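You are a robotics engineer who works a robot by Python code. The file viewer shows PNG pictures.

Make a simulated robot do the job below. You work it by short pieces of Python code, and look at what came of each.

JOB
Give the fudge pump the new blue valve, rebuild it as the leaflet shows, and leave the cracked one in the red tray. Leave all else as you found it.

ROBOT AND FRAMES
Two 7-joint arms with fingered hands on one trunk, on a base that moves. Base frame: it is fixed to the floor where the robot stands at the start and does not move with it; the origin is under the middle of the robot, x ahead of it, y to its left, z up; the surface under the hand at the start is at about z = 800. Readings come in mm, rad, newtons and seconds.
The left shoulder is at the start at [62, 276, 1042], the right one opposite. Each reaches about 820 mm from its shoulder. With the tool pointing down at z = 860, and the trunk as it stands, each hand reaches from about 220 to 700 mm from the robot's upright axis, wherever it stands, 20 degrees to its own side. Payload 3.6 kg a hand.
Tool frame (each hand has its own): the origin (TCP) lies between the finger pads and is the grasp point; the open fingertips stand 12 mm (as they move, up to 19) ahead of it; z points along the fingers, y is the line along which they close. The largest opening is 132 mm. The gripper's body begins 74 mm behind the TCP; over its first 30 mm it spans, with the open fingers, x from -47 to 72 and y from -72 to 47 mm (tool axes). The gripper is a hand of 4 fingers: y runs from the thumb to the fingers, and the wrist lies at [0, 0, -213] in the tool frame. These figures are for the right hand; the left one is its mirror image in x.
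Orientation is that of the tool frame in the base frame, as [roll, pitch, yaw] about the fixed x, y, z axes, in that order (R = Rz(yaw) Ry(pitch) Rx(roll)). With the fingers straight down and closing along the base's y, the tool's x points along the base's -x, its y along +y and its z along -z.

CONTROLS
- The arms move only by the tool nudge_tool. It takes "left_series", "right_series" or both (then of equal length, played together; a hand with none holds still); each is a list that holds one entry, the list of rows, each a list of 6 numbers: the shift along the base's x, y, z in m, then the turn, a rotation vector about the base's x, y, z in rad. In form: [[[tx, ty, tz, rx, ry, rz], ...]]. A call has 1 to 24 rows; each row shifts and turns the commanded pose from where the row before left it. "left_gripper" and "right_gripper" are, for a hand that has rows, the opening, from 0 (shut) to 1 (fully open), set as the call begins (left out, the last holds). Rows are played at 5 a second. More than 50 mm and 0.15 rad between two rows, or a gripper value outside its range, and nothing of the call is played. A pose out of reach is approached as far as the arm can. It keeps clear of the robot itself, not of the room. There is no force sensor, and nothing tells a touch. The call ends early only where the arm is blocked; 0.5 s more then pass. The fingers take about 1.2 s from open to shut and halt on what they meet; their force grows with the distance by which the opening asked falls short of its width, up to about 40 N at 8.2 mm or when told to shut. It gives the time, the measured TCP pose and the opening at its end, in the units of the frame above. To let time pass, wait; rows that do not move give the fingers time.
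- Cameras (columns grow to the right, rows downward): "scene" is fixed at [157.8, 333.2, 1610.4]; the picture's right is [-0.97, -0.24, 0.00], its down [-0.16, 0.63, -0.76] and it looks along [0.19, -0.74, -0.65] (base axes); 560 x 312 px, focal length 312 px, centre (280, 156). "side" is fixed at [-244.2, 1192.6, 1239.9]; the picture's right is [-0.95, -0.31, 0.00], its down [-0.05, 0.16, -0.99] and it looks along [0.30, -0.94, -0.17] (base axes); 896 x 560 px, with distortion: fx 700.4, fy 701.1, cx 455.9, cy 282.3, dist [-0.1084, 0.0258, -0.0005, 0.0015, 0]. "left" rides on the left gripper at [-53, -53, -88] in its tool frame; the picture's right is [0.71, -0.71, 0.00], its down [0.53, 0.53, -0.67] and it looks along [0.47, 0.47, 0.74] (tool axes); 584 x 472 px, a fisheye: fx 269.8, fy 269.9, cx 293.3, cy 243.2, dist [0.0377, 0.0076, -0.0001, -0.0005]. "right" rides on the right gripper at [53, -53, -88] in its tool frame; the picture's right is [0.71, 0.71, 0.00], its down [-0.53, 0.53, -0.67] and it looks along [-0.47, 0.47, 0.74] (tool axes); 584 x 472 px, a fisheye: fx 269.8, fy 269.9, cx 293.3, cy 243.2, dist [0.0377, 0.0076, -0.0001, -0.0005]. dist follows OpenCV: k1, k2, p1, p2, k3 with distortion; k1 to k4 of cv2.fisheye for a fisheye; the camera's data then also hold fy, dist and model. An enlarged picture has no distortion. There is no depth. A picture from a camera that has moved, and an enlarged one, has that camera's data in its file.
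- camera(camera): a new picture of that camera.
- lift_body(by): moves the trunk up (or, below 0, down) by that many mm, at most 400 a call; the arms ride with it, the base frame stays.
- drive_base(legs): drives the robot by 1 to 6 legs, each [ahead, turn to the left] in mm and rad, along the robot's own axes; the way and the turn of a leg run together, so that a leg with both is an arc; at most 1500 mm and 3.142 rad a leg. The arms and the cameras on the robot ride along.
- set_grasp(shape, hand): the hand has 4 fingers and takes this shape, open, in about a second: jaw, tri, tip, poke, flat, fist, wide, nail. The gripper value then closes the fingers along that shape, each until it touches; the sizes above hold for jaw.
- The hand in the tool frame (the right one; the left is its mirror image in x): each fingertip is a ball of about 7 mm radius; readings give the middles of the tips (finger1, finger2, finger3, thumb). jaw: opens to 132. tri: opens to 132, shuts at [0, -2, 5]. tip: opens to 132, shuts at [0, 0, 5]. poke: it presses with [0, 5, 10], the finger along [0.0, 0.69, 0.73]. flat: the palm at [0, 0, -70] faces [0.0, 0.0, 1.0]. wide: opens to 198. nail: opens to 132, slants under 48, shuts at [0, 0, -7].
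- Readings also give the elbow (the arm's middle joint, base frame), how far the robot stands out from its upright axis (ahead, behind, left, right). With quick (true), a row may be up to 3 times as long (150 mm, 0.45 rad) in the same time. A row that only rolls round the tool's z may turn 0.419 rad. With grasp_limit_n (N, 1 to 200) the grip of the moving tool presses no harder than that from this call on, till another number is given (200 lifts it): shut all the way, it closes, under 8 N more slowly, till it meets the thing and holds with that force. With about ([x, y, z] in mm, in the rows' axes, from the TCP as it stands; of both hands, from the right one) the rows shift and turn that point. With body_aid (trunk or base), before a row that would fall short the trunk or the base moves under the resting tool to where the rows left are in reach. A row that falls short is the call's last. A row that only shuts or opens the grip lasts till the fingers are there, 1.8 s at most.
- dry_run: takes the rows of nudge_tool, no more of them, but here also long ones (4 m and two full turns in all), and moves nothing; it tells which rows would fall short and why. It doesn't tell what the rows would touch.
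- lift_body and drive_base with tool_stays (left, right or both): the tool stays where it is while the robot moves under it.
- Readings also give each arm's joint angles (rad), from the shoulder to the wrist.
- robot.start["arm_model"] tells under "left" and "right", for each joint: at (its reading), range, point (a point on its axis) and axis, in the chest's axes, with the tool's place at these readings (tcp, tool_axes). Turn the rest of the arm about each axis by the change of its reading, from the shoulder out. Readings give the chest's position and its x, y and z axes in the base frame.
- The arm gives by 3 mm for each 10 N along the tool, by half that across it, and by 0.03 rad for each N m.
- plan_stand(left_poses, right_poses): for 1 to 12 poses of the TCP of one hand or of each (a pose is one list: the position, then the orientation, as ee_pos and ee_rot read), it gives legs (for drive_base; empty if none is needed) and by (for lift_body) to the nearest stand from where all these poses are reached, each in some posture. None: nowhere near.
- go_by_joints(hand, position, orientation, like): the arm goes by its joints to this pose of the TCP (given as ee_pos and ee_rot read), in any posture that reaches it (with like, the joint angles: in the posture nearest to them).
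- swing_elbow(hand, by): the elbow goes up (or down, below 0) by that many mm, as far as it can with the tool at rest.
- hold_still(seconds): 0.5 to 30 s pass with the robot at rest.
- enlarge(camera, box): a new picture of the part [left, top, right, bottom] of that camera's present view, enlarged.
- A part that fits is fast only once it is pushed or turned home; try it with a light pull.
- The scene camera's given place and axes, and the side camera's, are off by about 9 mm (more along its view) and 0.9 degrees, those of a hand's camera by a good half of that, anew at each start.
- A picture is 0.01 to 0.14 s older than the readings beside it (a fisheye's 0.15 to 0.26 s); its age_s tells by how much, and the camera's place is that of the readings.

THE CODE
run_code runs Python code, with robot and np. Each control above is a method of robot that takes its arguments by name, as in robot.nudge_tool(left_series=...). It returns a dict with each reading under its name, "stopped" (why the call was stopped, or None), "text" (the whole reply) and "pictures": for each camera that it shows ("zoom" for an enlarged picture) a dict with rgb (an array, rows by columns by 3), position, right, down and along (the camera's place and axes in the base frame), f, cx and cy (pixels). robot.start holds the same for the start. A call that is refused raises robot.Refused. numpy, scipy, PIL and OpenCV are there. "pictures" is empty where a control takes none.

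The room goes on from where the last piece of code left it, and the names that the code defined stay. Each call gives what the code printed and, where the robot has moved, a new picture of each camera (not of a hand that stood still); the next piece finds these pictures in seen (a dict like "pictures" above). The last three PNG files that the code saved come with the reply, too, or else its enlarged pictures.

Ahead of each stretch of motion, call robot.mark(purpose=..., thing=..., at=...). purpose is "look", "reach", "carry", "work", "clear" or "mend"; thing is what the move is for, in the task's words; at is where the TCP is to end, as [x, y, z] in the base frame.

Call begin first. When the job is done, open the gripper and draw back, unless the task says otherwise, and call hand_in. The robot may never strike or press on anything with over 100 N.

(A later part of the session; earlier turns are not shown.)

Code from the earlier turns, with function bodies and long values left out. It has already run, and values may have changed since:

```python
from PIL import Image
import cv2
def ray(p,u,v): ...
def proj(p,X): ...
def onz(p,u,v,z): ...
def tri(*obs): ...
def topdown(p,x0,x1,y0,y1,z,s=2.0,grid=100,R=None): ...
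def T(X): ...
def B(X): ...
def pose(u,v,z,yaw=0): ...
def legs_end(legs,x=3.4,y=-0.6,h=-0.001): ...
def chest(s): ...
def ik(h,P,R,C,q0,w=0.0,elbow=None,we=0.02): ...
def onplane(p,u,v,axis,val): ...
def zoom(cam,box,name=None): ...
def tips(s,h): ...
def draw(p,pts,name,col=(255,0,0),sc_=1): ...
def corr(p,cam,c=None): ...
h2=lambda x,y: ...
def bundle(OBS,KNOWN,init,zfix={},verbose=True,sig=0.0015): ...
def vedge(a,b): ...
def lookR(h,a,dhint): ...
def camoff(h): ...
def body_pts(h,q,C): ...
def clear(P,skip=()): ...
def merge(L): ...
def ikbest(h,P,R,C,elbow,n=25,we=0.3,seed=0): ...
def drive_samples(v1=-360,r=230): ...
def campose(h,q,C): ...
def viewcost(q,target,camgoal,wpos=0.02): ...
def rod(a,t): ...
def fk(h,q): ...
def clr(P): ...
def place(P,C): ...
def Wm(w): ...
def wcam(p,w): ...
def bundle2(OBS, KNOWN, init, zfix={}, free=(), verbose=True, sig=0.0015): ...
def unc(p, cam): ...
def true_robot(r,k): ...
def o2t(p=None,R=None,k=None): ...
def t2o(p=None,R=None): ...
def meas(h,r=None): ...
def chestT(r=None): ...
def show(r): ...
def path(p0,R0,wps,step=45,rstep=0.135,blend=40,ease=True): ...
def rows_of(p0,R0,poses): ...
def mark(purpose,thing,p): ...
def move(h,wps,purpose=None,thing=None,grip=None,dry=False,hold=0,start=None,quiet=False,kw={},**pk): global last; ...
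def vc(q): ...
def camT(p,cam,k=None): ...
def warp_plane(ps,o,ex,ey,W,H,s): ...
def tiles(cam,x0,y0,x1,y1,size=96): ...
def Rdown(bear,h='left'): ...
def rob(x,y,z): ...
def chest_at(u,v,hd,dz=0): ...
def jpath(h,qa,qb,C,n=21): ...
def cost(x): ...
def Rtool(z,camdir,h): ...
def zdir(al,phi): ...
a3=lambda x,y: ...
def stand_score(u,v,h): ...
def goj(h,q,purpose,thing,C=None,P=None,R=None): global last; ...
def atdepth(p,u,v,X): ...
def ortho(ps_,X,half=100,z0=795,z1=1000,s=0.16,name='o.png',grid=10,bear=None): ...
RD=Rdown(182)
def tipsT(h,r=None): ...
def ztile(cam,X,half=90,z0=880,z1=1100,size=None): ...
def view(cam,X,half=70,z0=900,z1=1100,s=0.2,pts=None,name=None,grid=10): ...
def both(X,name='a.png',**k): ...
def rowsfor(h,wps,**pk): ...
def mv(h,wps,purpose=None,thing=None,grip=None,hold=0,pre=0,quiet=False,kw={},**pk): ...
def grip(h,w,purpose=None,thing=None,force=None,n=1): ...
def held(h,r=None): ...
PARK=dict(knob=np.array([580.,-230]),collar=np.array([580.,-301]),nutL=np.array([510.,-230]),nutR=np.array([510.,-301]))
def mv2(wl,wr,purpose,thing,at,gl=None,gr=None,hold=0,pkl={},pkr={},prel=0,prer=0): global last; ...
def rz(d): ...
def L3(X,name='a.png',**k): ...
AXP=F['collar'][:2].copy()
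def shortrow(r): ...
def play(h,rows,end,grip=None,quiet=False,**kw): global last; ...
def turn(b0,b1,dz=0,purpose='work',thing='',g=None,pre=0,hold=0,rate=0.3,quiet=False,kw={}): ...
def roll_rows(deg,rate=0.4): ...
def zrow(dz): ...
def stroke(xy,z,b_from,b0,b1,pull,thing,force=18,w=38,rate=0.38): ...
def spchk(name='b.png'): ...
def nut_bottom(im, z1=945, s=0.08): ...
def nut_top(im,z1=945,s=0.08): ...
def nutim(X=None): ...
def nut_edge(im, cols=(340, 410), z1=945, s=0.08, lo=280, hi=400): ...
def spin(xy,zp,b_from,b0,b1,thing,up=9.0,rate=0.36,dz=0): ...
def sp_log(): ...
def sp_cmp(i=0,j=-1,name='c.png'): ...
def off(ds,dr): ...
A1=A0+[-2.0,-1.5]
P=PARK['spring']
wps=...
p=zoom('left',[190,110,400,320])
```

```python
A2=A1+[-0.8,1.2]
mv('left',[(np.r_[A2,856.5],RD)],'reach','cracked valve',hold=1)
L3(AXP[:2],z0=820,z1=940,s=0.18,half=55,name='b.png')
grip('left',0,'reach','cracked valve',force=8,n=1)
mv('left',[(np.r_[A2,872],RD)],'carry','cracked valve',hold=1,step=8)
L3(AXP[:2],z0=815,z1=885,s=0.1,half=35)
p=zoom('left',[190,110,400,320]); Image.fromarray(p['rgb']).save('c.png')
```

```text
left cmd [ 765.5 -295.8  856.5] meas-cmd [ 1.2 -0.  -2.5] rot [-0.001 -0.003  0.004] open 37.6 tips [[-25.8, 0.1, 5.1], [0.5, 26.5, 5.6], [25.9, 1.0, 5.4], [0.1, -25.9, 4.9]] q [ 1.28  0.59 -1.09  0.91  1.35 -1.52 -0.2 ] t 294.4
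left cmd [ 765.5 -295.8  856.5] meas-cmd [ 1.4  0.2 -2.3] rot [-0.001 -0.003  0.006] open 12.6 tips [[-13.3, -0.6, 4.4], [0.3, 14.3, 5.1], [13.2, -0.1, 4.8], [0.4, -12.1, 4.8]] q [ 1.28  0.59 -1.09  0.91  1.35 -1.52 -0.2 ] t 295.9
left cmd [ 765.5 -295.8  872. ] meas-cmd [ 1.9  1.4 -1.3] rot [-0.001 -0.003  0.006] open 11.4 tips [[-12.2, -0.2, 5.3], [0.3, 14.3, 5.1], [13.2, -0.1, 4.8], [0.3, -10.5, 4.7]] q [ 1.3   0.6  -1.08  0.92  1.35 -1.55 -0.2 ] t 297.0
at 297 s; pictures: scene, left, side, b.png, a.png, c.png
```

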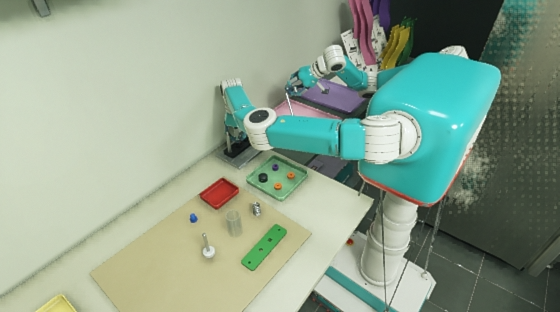

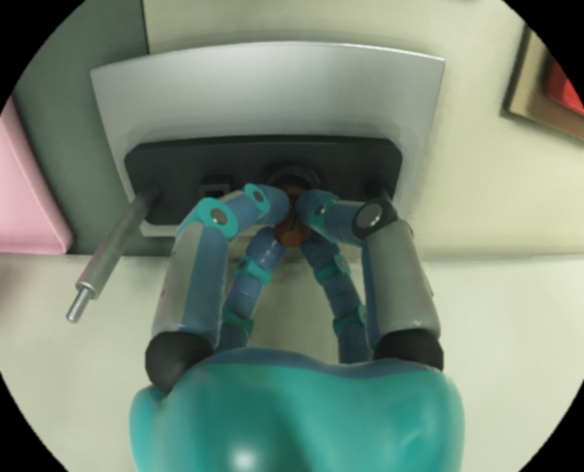

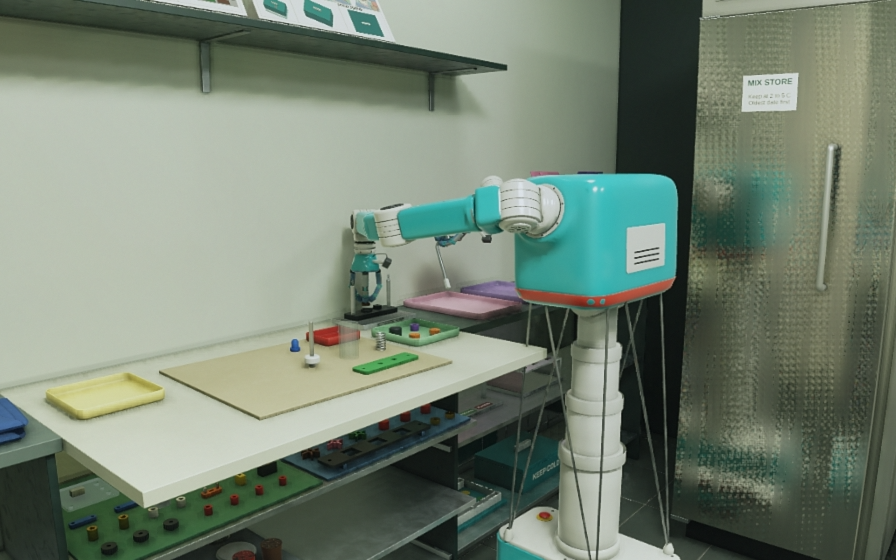

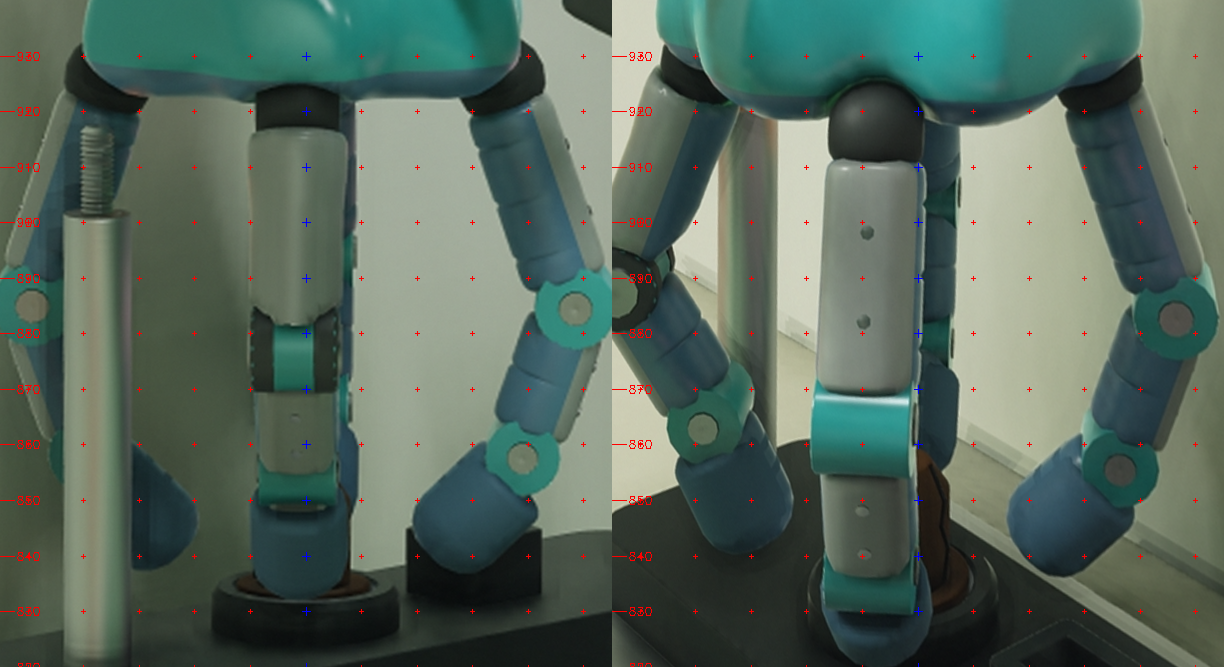

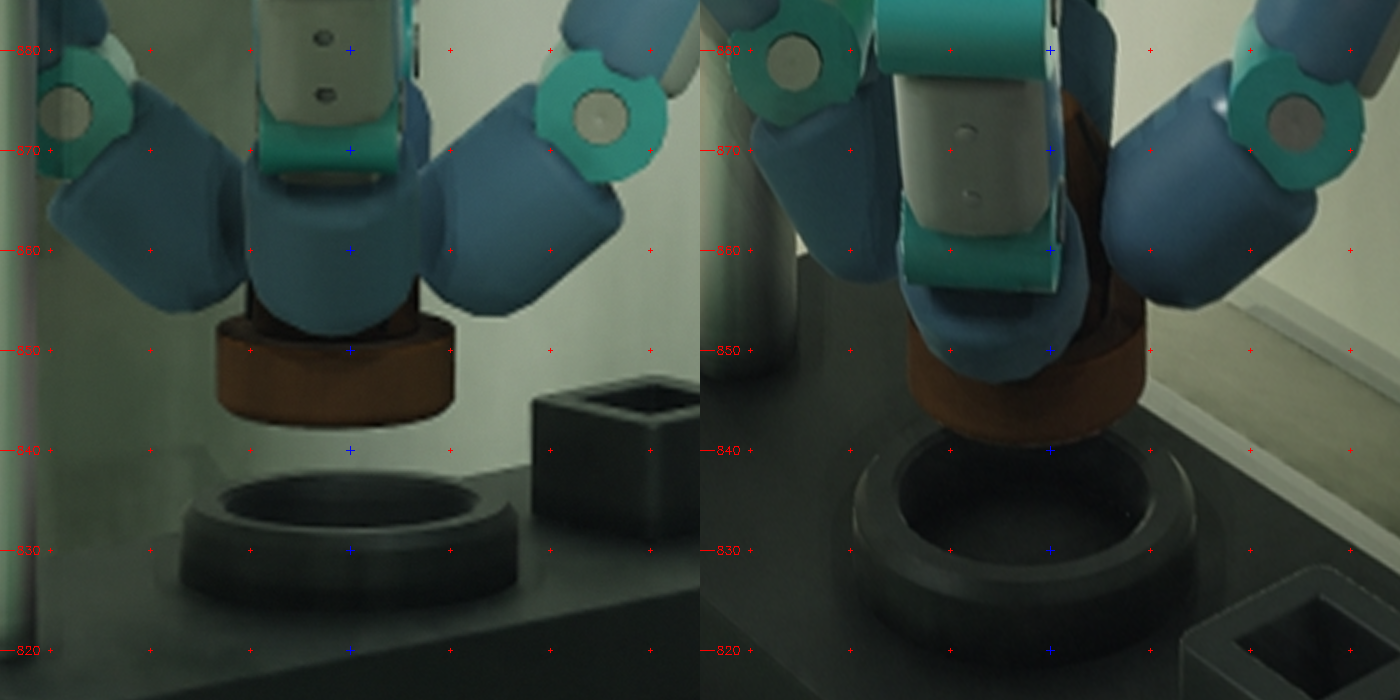

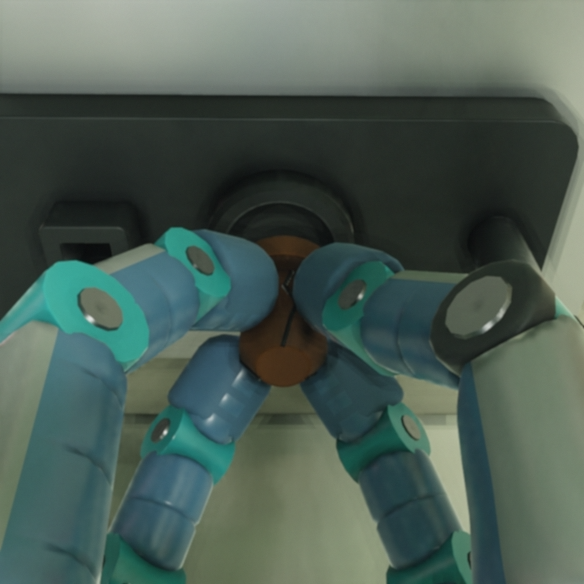

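```python
p=zoom('scene',[170,165,270,265]); qs=camT(p,'scene')
p2=zoom('side',[280,310,370,365]); qd=camT(p2,'side')
top=warp_plane([qs],np.array([760,120,825.]),np.array([0,-1.,0]),np.array([-1.,0,0]),280,220,0.35)
for v in range(120,-160,-20):
    for u in range(760,540,-20):
        cv2.drawMarker(top,(int((120-v)/0.35),int((760-u)/0.35)),(255,255,0) if (u%100 or v%100) else (0,0,255),cv2.MARKER_CROSS,5,1)
Image.fromarray(top).save('a.png')
Image.fromarray(p['rgb']).save('b.png'); Image.fromarray(p2['rgb']).save('c.png')
```

```text
at 297 s; pictures: a.png, b.png, c.png
```

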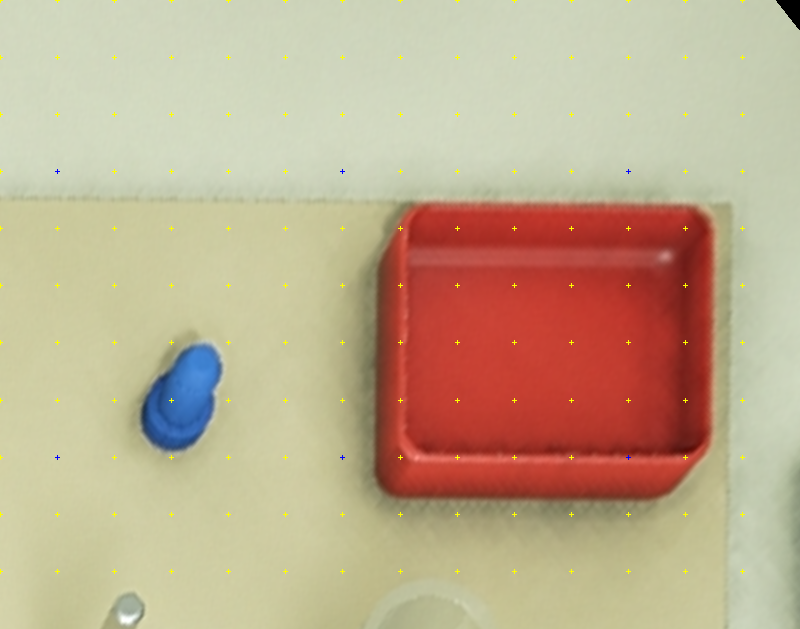

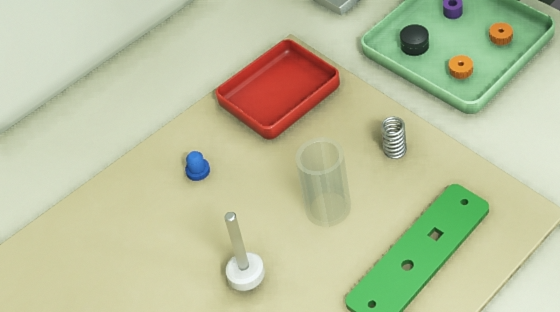

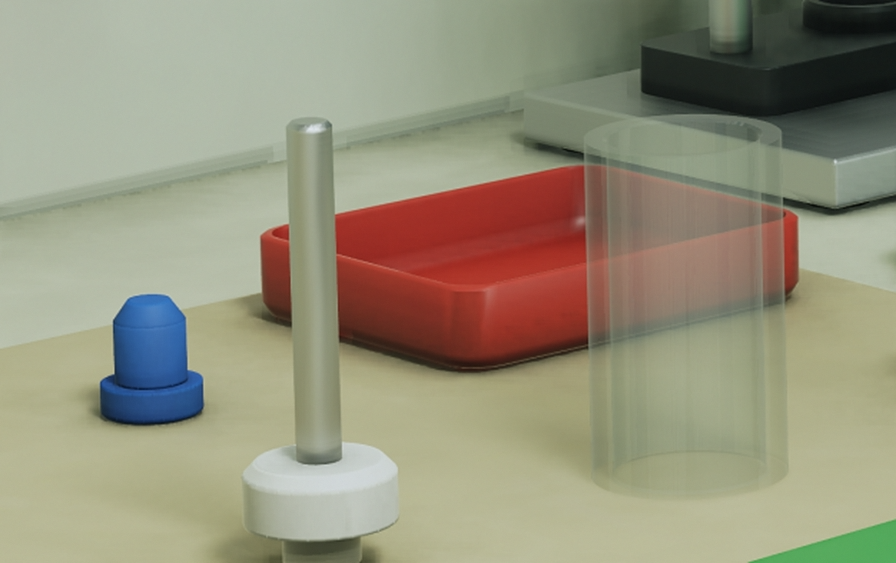

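```python
print('valve top',tri((qs,194.5,154.5),(qd,149.5,298.5)))
print('plunger top',tri((qs,230.5,214.5),(qd,309.5,123.5)))
print('barrel top',tri((qs,320,156),(qd,683,137)))
RT_=np.array([644.,-75.])
wps=[(np.r_[A2,920],RD),(np.r_[A2+[-4,0],962],RD),(np.r_[690,-240,955],RD),(np.r_[RT_+[4,-15],895],RD),(np.r_[RT_,865],RD),(np.r_[RT_,841],RD)]
mv('left',wps,'carry','cracked valve',hold=1)
view('side',RT_,z0=790,z1=880,s=0.14,half=60,name='a.png')
p=zoom('left',[190,110,400,320]); Image.fromarray(p['rgb']).save('c.png')
```

```text
valve top (array([626.665,  51.336, 833.43 ]), array([0.051, 0.051]))
plunger top (array([491.744, 103.005, 905.127]), array([0.398, 0.398]))
barrel top (array([491.033,  -0.107, 885.139]), array([0.123, 0.123]))
left cmd [644. -75. 841.] meas-cmd [ 0.9  0.2 -2.6] rot [-0.    -0.005  0.004] open 11.4 tips [[-12.2, -0.2, 5.3], [0.3, 14.3, 5.1], [13.2, -0.1, 4.8], [0.3, -10.5, 4.7]] q [ 0.88  1.25 -0.96  1.48  1.45 -1.41 -0.34] t 299.7
at 300 s; pictures: scene, left, side, a.png, c.png
```

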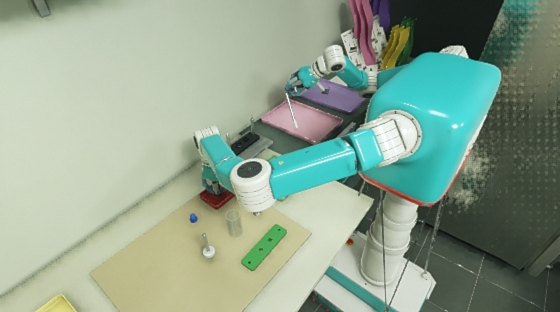

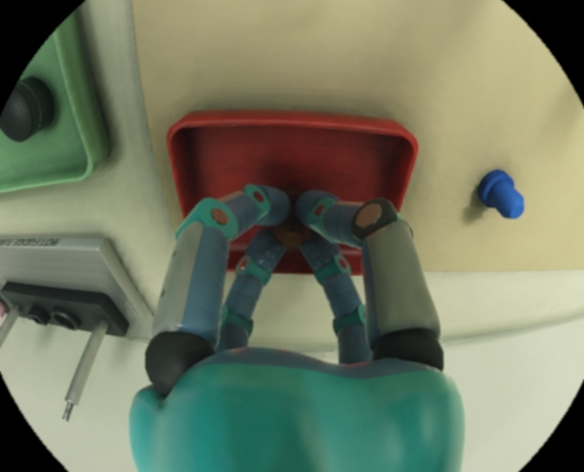

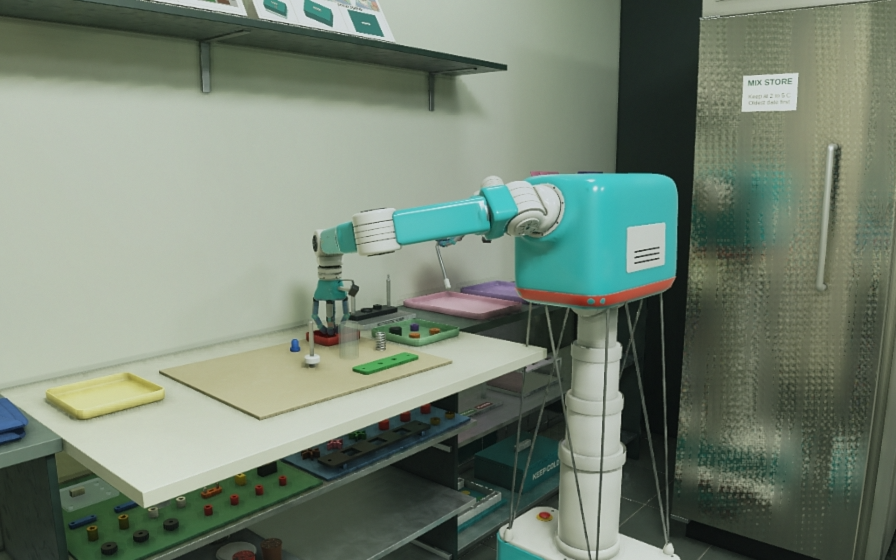

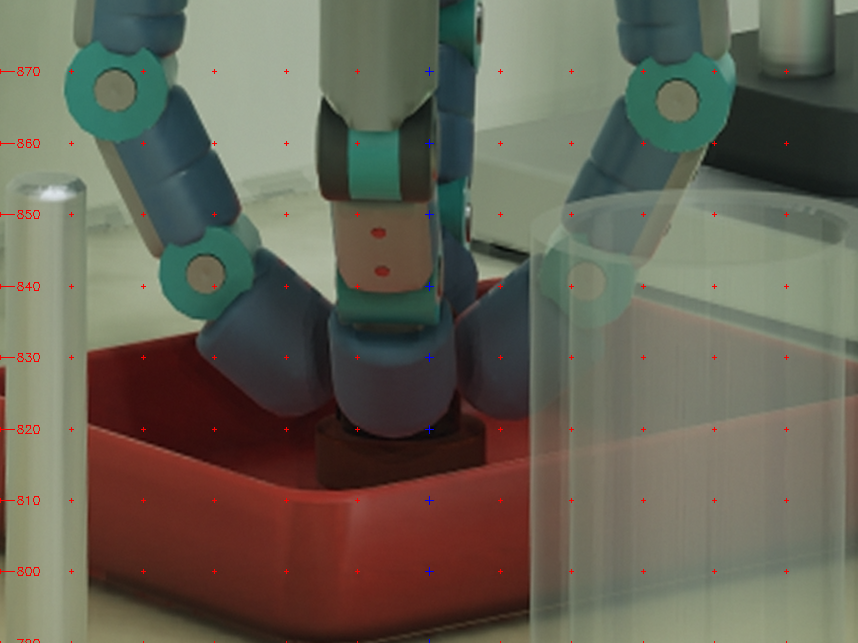

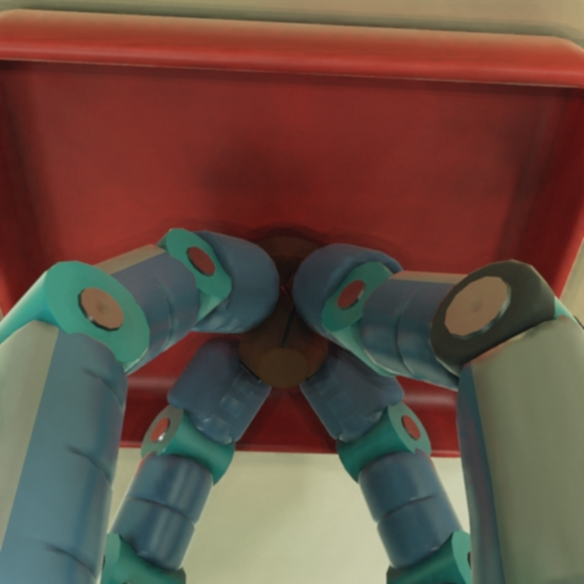

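```python
mv('left',[(np.r_[RT_,836.3],RD)],'carry','cracked valve',hold=1)
grip('left',36,'clear','cracked valve',n=1)
p=zoom('left',[190,110,400,320]); Image.fromarray(p['rgb']).save('b.png')
NV=np.array([625.4,47.2])
mv('left',[(np.r_[RT_,862],RD)],'clear','cracked valve',quiet=True)
mv('left',[(np.r_[RT_+[-2,15],885],RD),(np.r_[NV+[2,-15],885],RD),(np.r_[NV,856],RD)],'reach','new blue valve',hold=1)
view('side',NV,z0=795,z1=875,s=0.12,half=45,name='a.png')
p=zoom('left',[190,110,400,320]); Image.fromarray(p['rgb']).save('c.png')
```

```text
left cmd [644.  -75.  836.3] meas-cmd [ 2.3  0.9 -0.1] rot [-0.    -0.005  0.006] open 11.4 tips [[-12.2, -0.2, 5.3], [0.3, 14.3, 5.1], [13.2, -0.1, 4.8], [0.3, -10.5, 4.7]] q [ 0.88  1.24 -0.96  1.48  1.45 -1.4  -0.34] t 300.6
left cmd [644.  -75.  836.3] meas-cmd [ 1.1 -0.2 -1.3] rot [-0.001 -0.003  0.006] open 35.3 tips [[-25.7, -0.1, 4.3], [-0.2, 24.8, 5.0], [24.8, 0.3, 5.0], [-0.5, -24.9, 4.3]] q [ 0.88  1.24 -0.96  1.48  1.45 -1.4  -0.34] t 302.1
left cmd [625.4  47.2 856. ] meas-cmd [ 1.8  1.1 -3. ] rot [-0.002 -0.003  0.004] open 35.6 tips [[-25.7, -0.1, 4.3], [-0.2, 24.8, 5.0], [24.8, 0.3, 5.0], [-0.5, -24.9, 4.3]] q [ 0.83  1.37 -0.93  1.24  1.57 -1.38 -0.7 ] t 304.5
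at 305 s; pictures: scene, left, side, b.png, a.png, c.png
```

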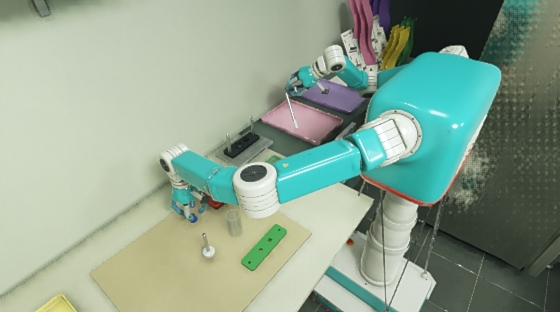

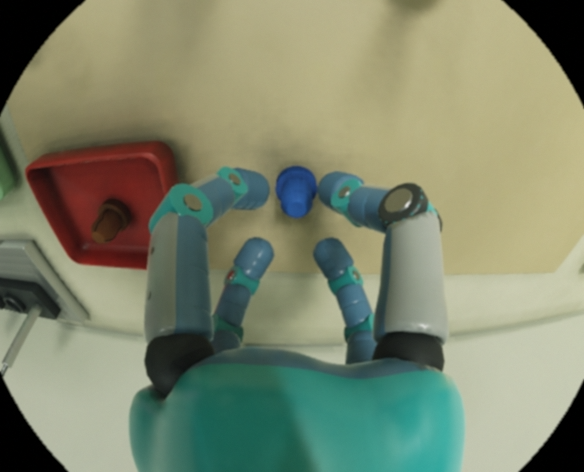

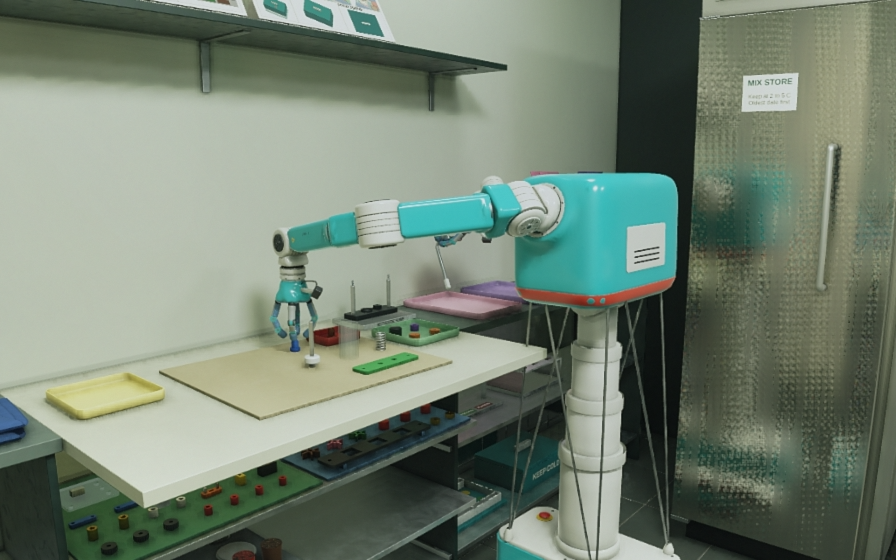

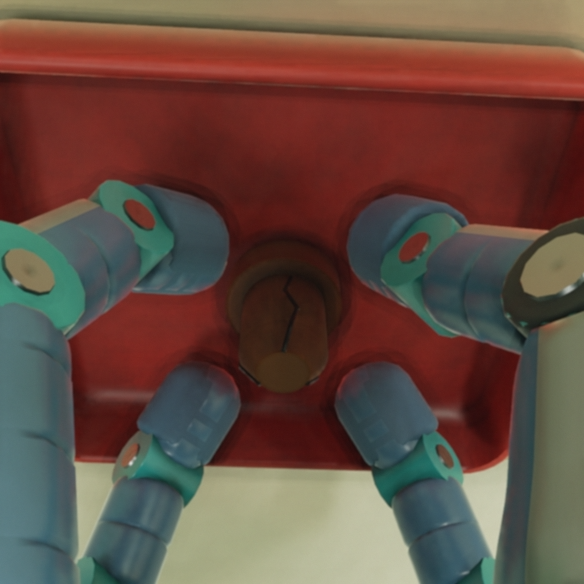

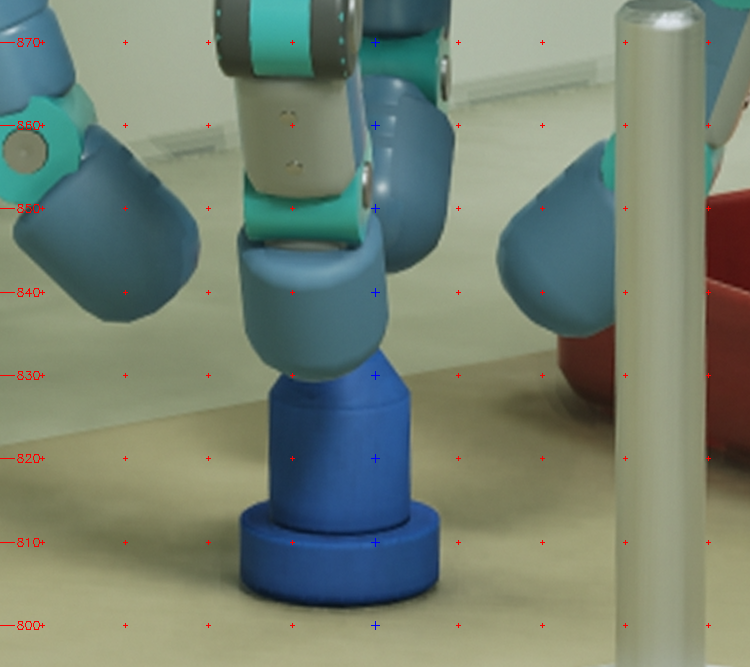

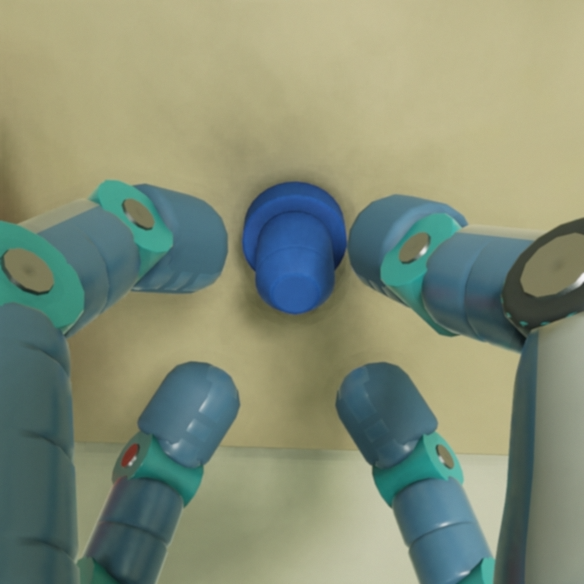

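```python
NV2=NV+[-0.3,1.4]
mv('left',[(np.r_[NV2,834.8],RD)],'reach','new blue valve',hold=1)
grip('left',0,'reach','new blue valve',force=8,n=1)
view('side',NV,z0=795,z1=875,s=0.16,half=45,name='b.png')
wps=[(np.r_[NV2,865],RD),(np.r_[NV2+[8,-20],915],RD),(np.r_[700,-250,962],RD),(np.r_[A2,962],RD),(np.r_[A2,905],RD),(np.r_[A2,868],RD)]
mv('left',wps,'carry','new blue valve',hold=2)
L3(AXP[:2],z0=815,z1=885,s=0.1,half=35)
p=zoom('left',[190,110,400,320]); Image.fromarray(p['rgb']).save('c.png')
```

```text
left cmd [625.1  48.6 834.8] meas-cmd [ 0.8  0.6 -2. ] rot [-0.001 -0.003  0.006] open 35.6 tips [[-25.7, -0.1, 4.3], [-0.2, 24.8, 5.0], [24.8, 0.3, 5.0], [-0.5, -24.9, 4.3]] q [ 0.8   1.34 -0.94  1.22  1.56 -1.34 -0.71] t 305.4
left cmd [625.1  48.6 834.8] meas-cmd [ 0.9  0.6 -1.6] rot [-0.001 -0.003  0.004] open 9.5 tips [[-12.9, 1.0, 4.8], [-0.4, 14.8, 5.8], [13.6, 0.5, 5.2], [-0.8, -10.4, 5.6]] q [ 0.8   1.34 -0.94  1.22  1.56 -1.34 -0.71] t 306.9
left cmd [ 765.5 -295.8  868. ] meas-cmd [2.7 0.7 0.5] rot [-0.001 -0.003  0.006] open 9.4 tips [[-12.7, 0.3, 4.8], [-0.4, 14.8, 5.8], [11.7, -0.1, 4.9], [0.1, -10.0, 5.9]] q [ 1.28  0.59 -1.05  0.91  1.33 -1.55 -0.2 ] t 310.6
at 311 s; pictures: scene, left, side, b.png, a.png, c.png
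```

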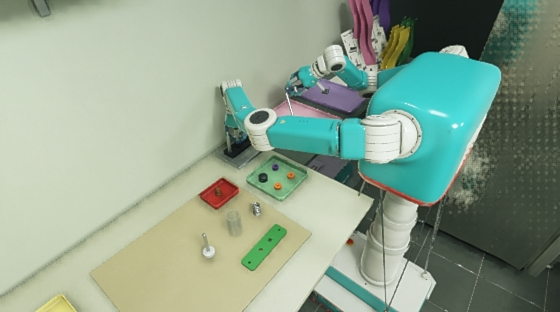

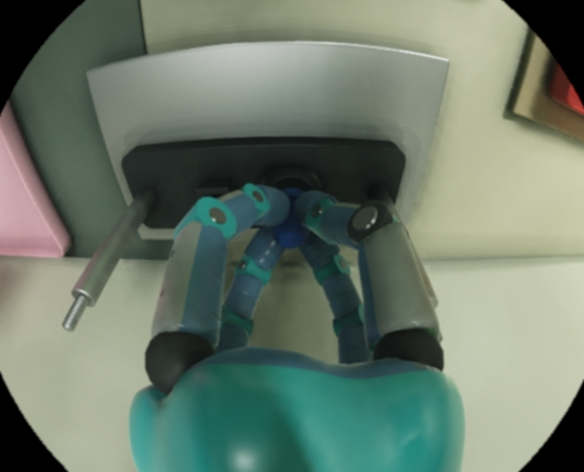

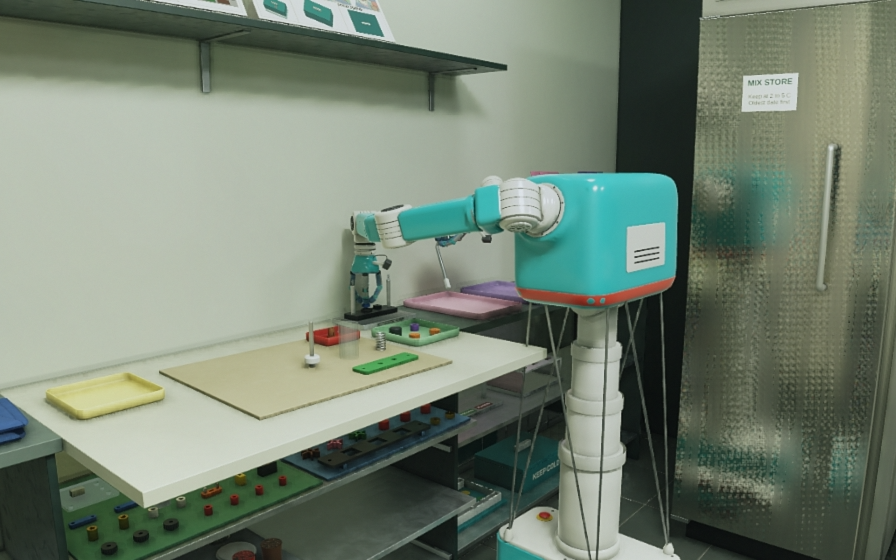

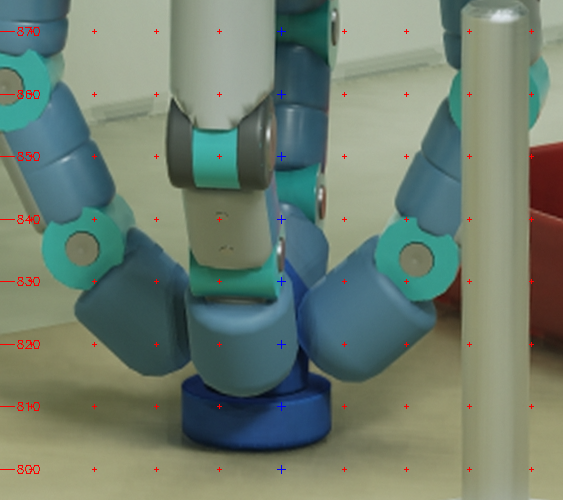

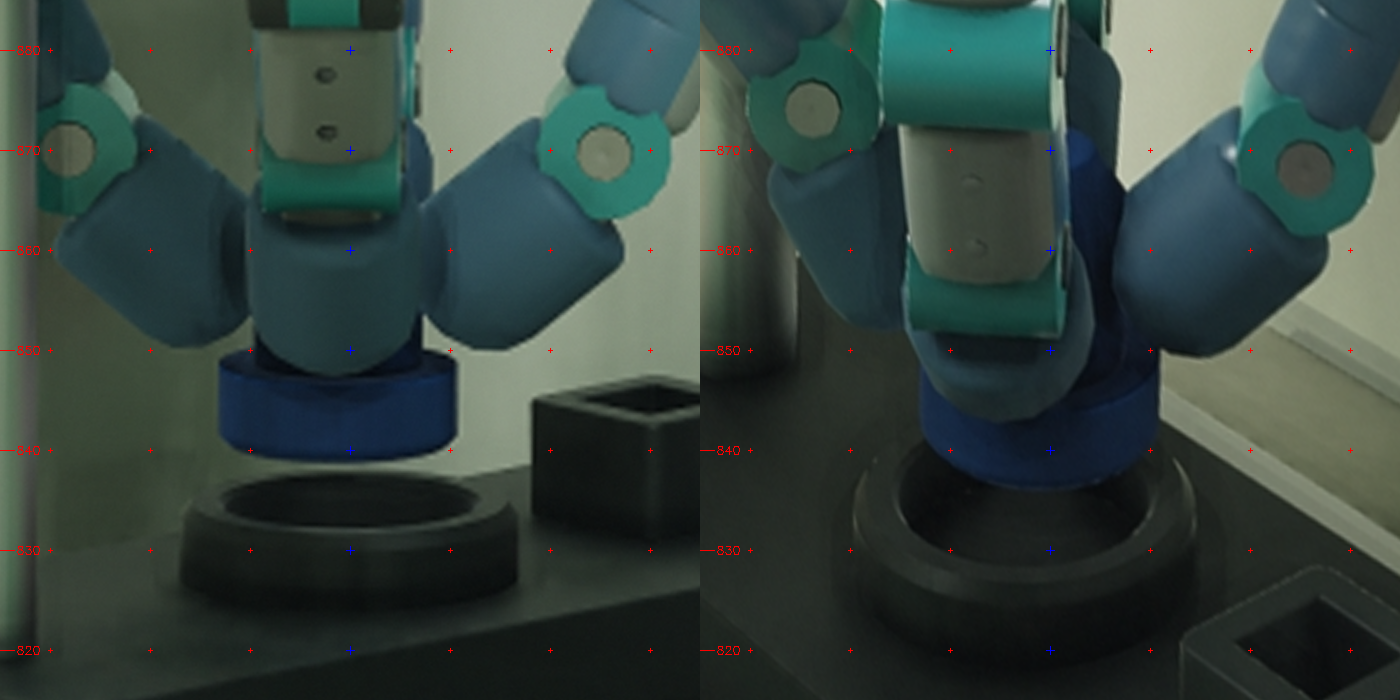

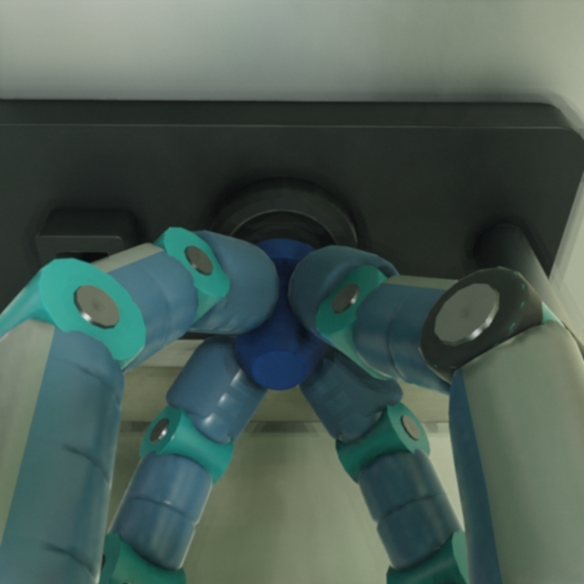

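```python
A3=A2-off(-1.1,1.6); print(A3)
mv('left',[(np.r_[A3,864],RD)],'carry','new blue valve',hold=1)
L3(AXP[:2],z0=815,z1=865,s=0.08,half=26)
```

```text
[ 763.612 -295.622]
left cmd [ 763.6 -295.6  864. ] meas-cmd [ 2.8  1.8 -1. ] rot [ 0.    -0.004  0.004] open 9.5 tips [[-12.7, 0.3, 4.8], [-0.7, 15.5, 4.7], [11.7, -0.1, 4.9], [0.1, -10.0, 5.9]] q [ 1.27  0.59 -1.05  0.92  1.32 -1.54 -0.2 ] t 311.5
at 312 s; pictures: scene, left, side, a.png
```

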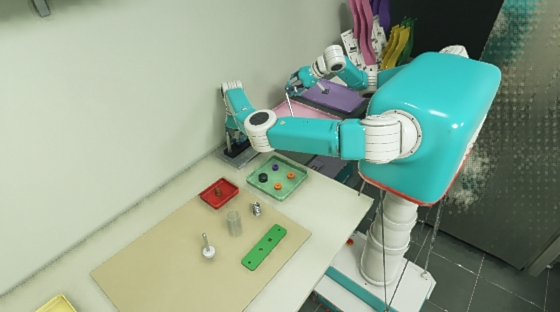

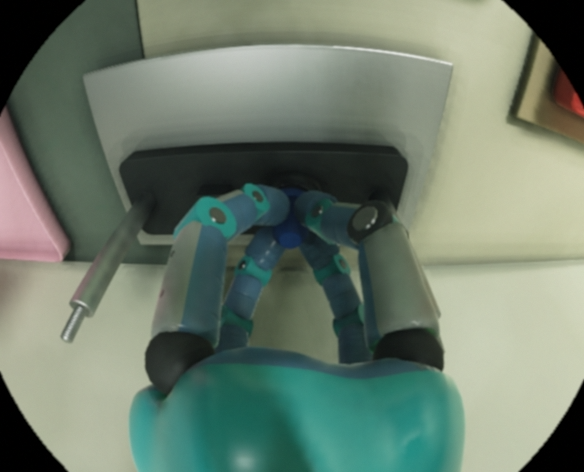

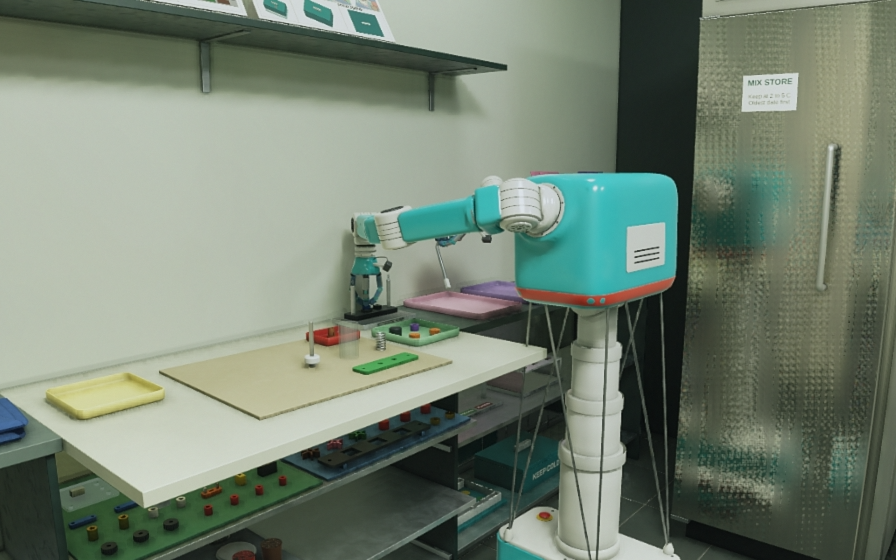

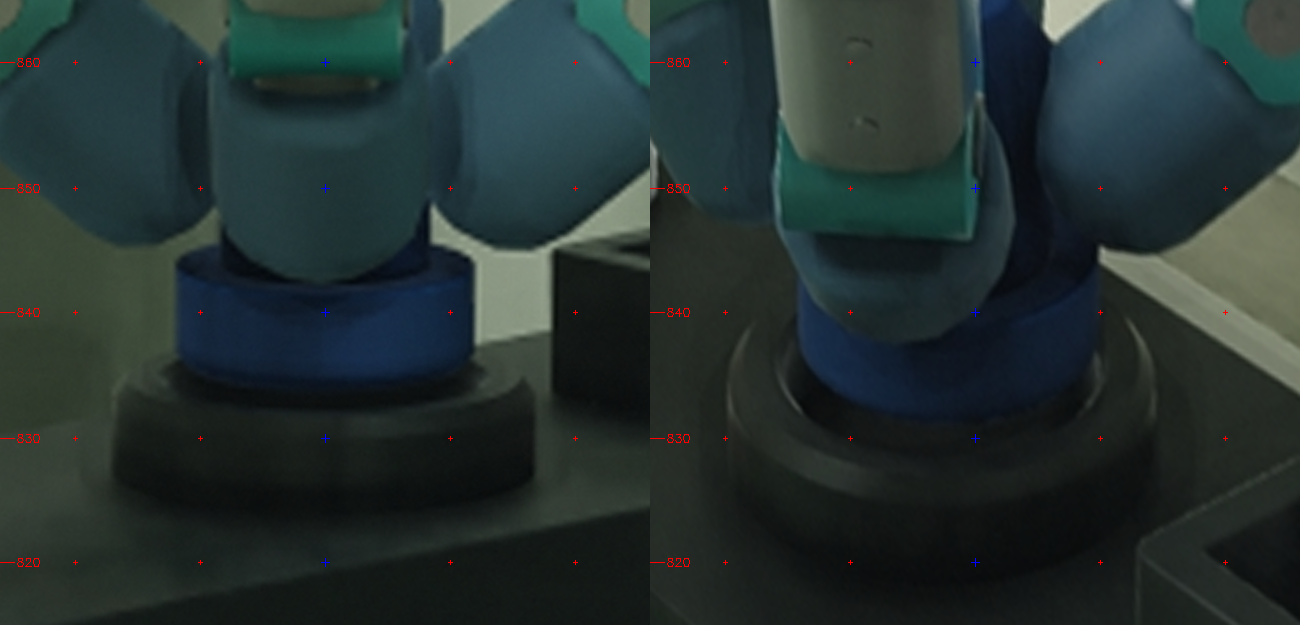

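```python
A3=A3-off(0,0.3)
mv('left',[(np.r_[A3,855.3],RD)],'carry','new blue valve',hold=1,step=4)
L3(AXP[:2],z0=815,z1=865,s=0.08,half=26)
```

```text
left cmd [ 763.4 -295.4  855.3] meas-cmd [ 2.2 -0.2 -1.4] rot [-0.    -0.005  0.006] open 9.3 tips [[-12.7, 0.3, 4.8], [-0.7, 15.5, 4.7], [11.7, -0.1, 4.9], [0.1, -10.0, 5.9]] q [ 1.26  0.58 -1.06  0.92  1.32 -1.53 -0.2 ] t 313.4
at 313 s; pictures: scene, left, side, a.png
```

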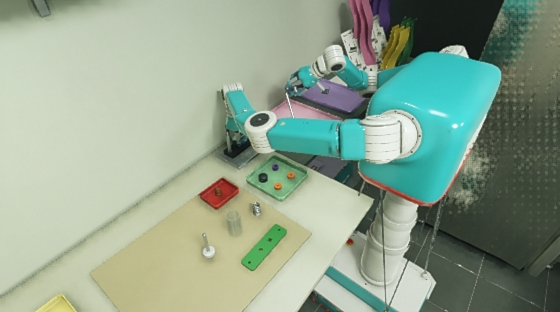

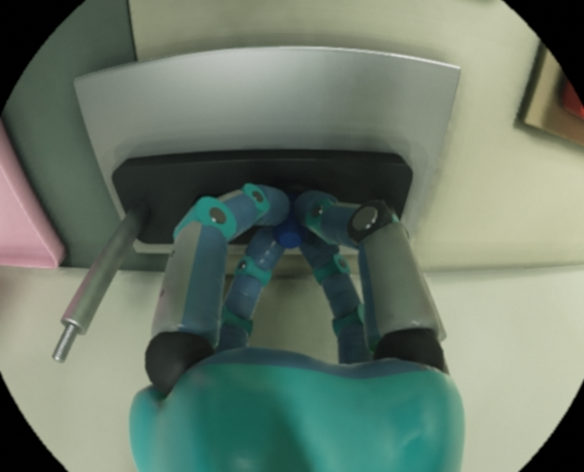

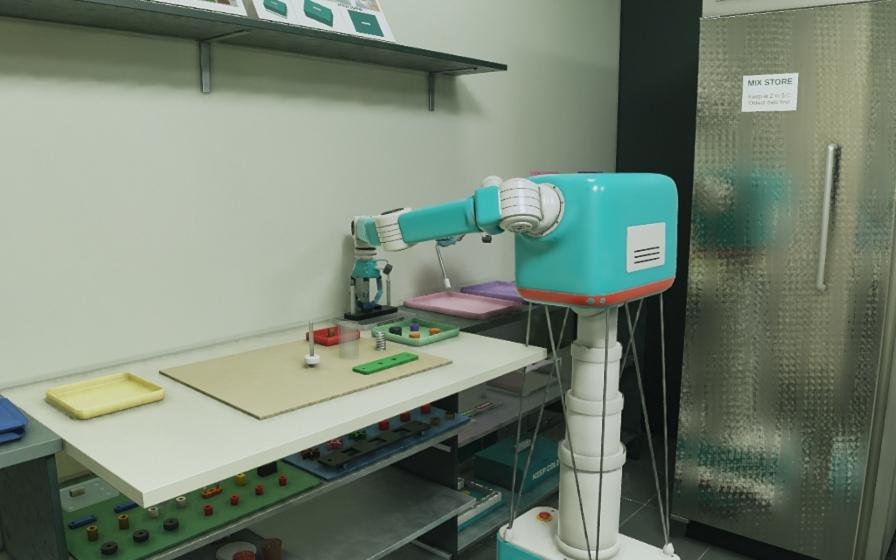

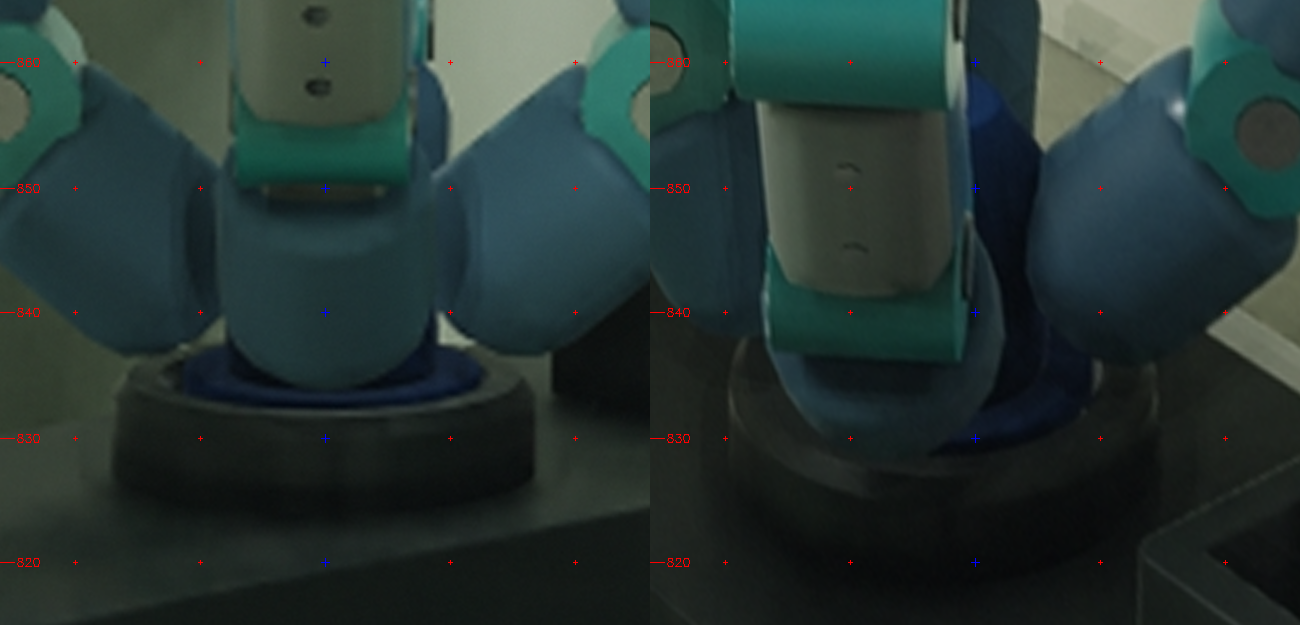

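```python
grip('left',38,'clear','new blue valve',n=1)
mv('left',[(np.r_[A3+[1,0],900],RD)],'clear','new blue valve',grip=42,quiet=True)
L3(AXP[:2],z0=815,z1=870,s=0.08,half=26,name='b.png')
SPG=np.array([490.6,-96.6])+(RD@np.array([-2.6,2,0]))[:2]; print(SPG)
mv('left',[(np.r_[A3+[-3,0],962],RD),(np.r_[680,-275,955],RD),(np.r_[SPG+[20,-25],915],RD),(np.r_[SPG,895],RD),(np.r_[SPG,870],RD)],'reach','spring',hold=1)
view('side',SPG,z0=795,z1=885,s=0.14,half=45,name='a.png')
p=zoom('left',[190,110,400,320]); Image.fromarray(p['rgb']).save('c.png')
```

```text
left cmd [ 763.4 -295.4  855.3] meas-cmd [ 1.5  2.9 -2.3] rot [-0.001 -0.003  0.006] open 38.4 tips [[-25.1, 0.0, 4.7], [0.2, 26.3, 5.6], [24.4, -0.6, 5.6], [0.2, -26.3, 4.8]] q [ 1.26  0.58 -1.06  0.92  1.32 -1.52 -0.2 ] t 314.9
[490.29  -99.866]
left cmd [490.3 -99.9 870. ] meas-cmd [ 2.2  2.9 -2.4] rot [-0.002 -0.003  0.004] open 41.8 tips [[-26.7, 0.5, 5.1], [0.0, 27.3, 4.6], [28.2, -0.3, 4.7], [0.3, -27.1, 5.5]] q [ 0.64  1.69 -0.89  2.17  1.52 -1.23 -0.04] t 319.2
at 319 s; pictures: scene, left, side, b.png, a.png, c.png
```

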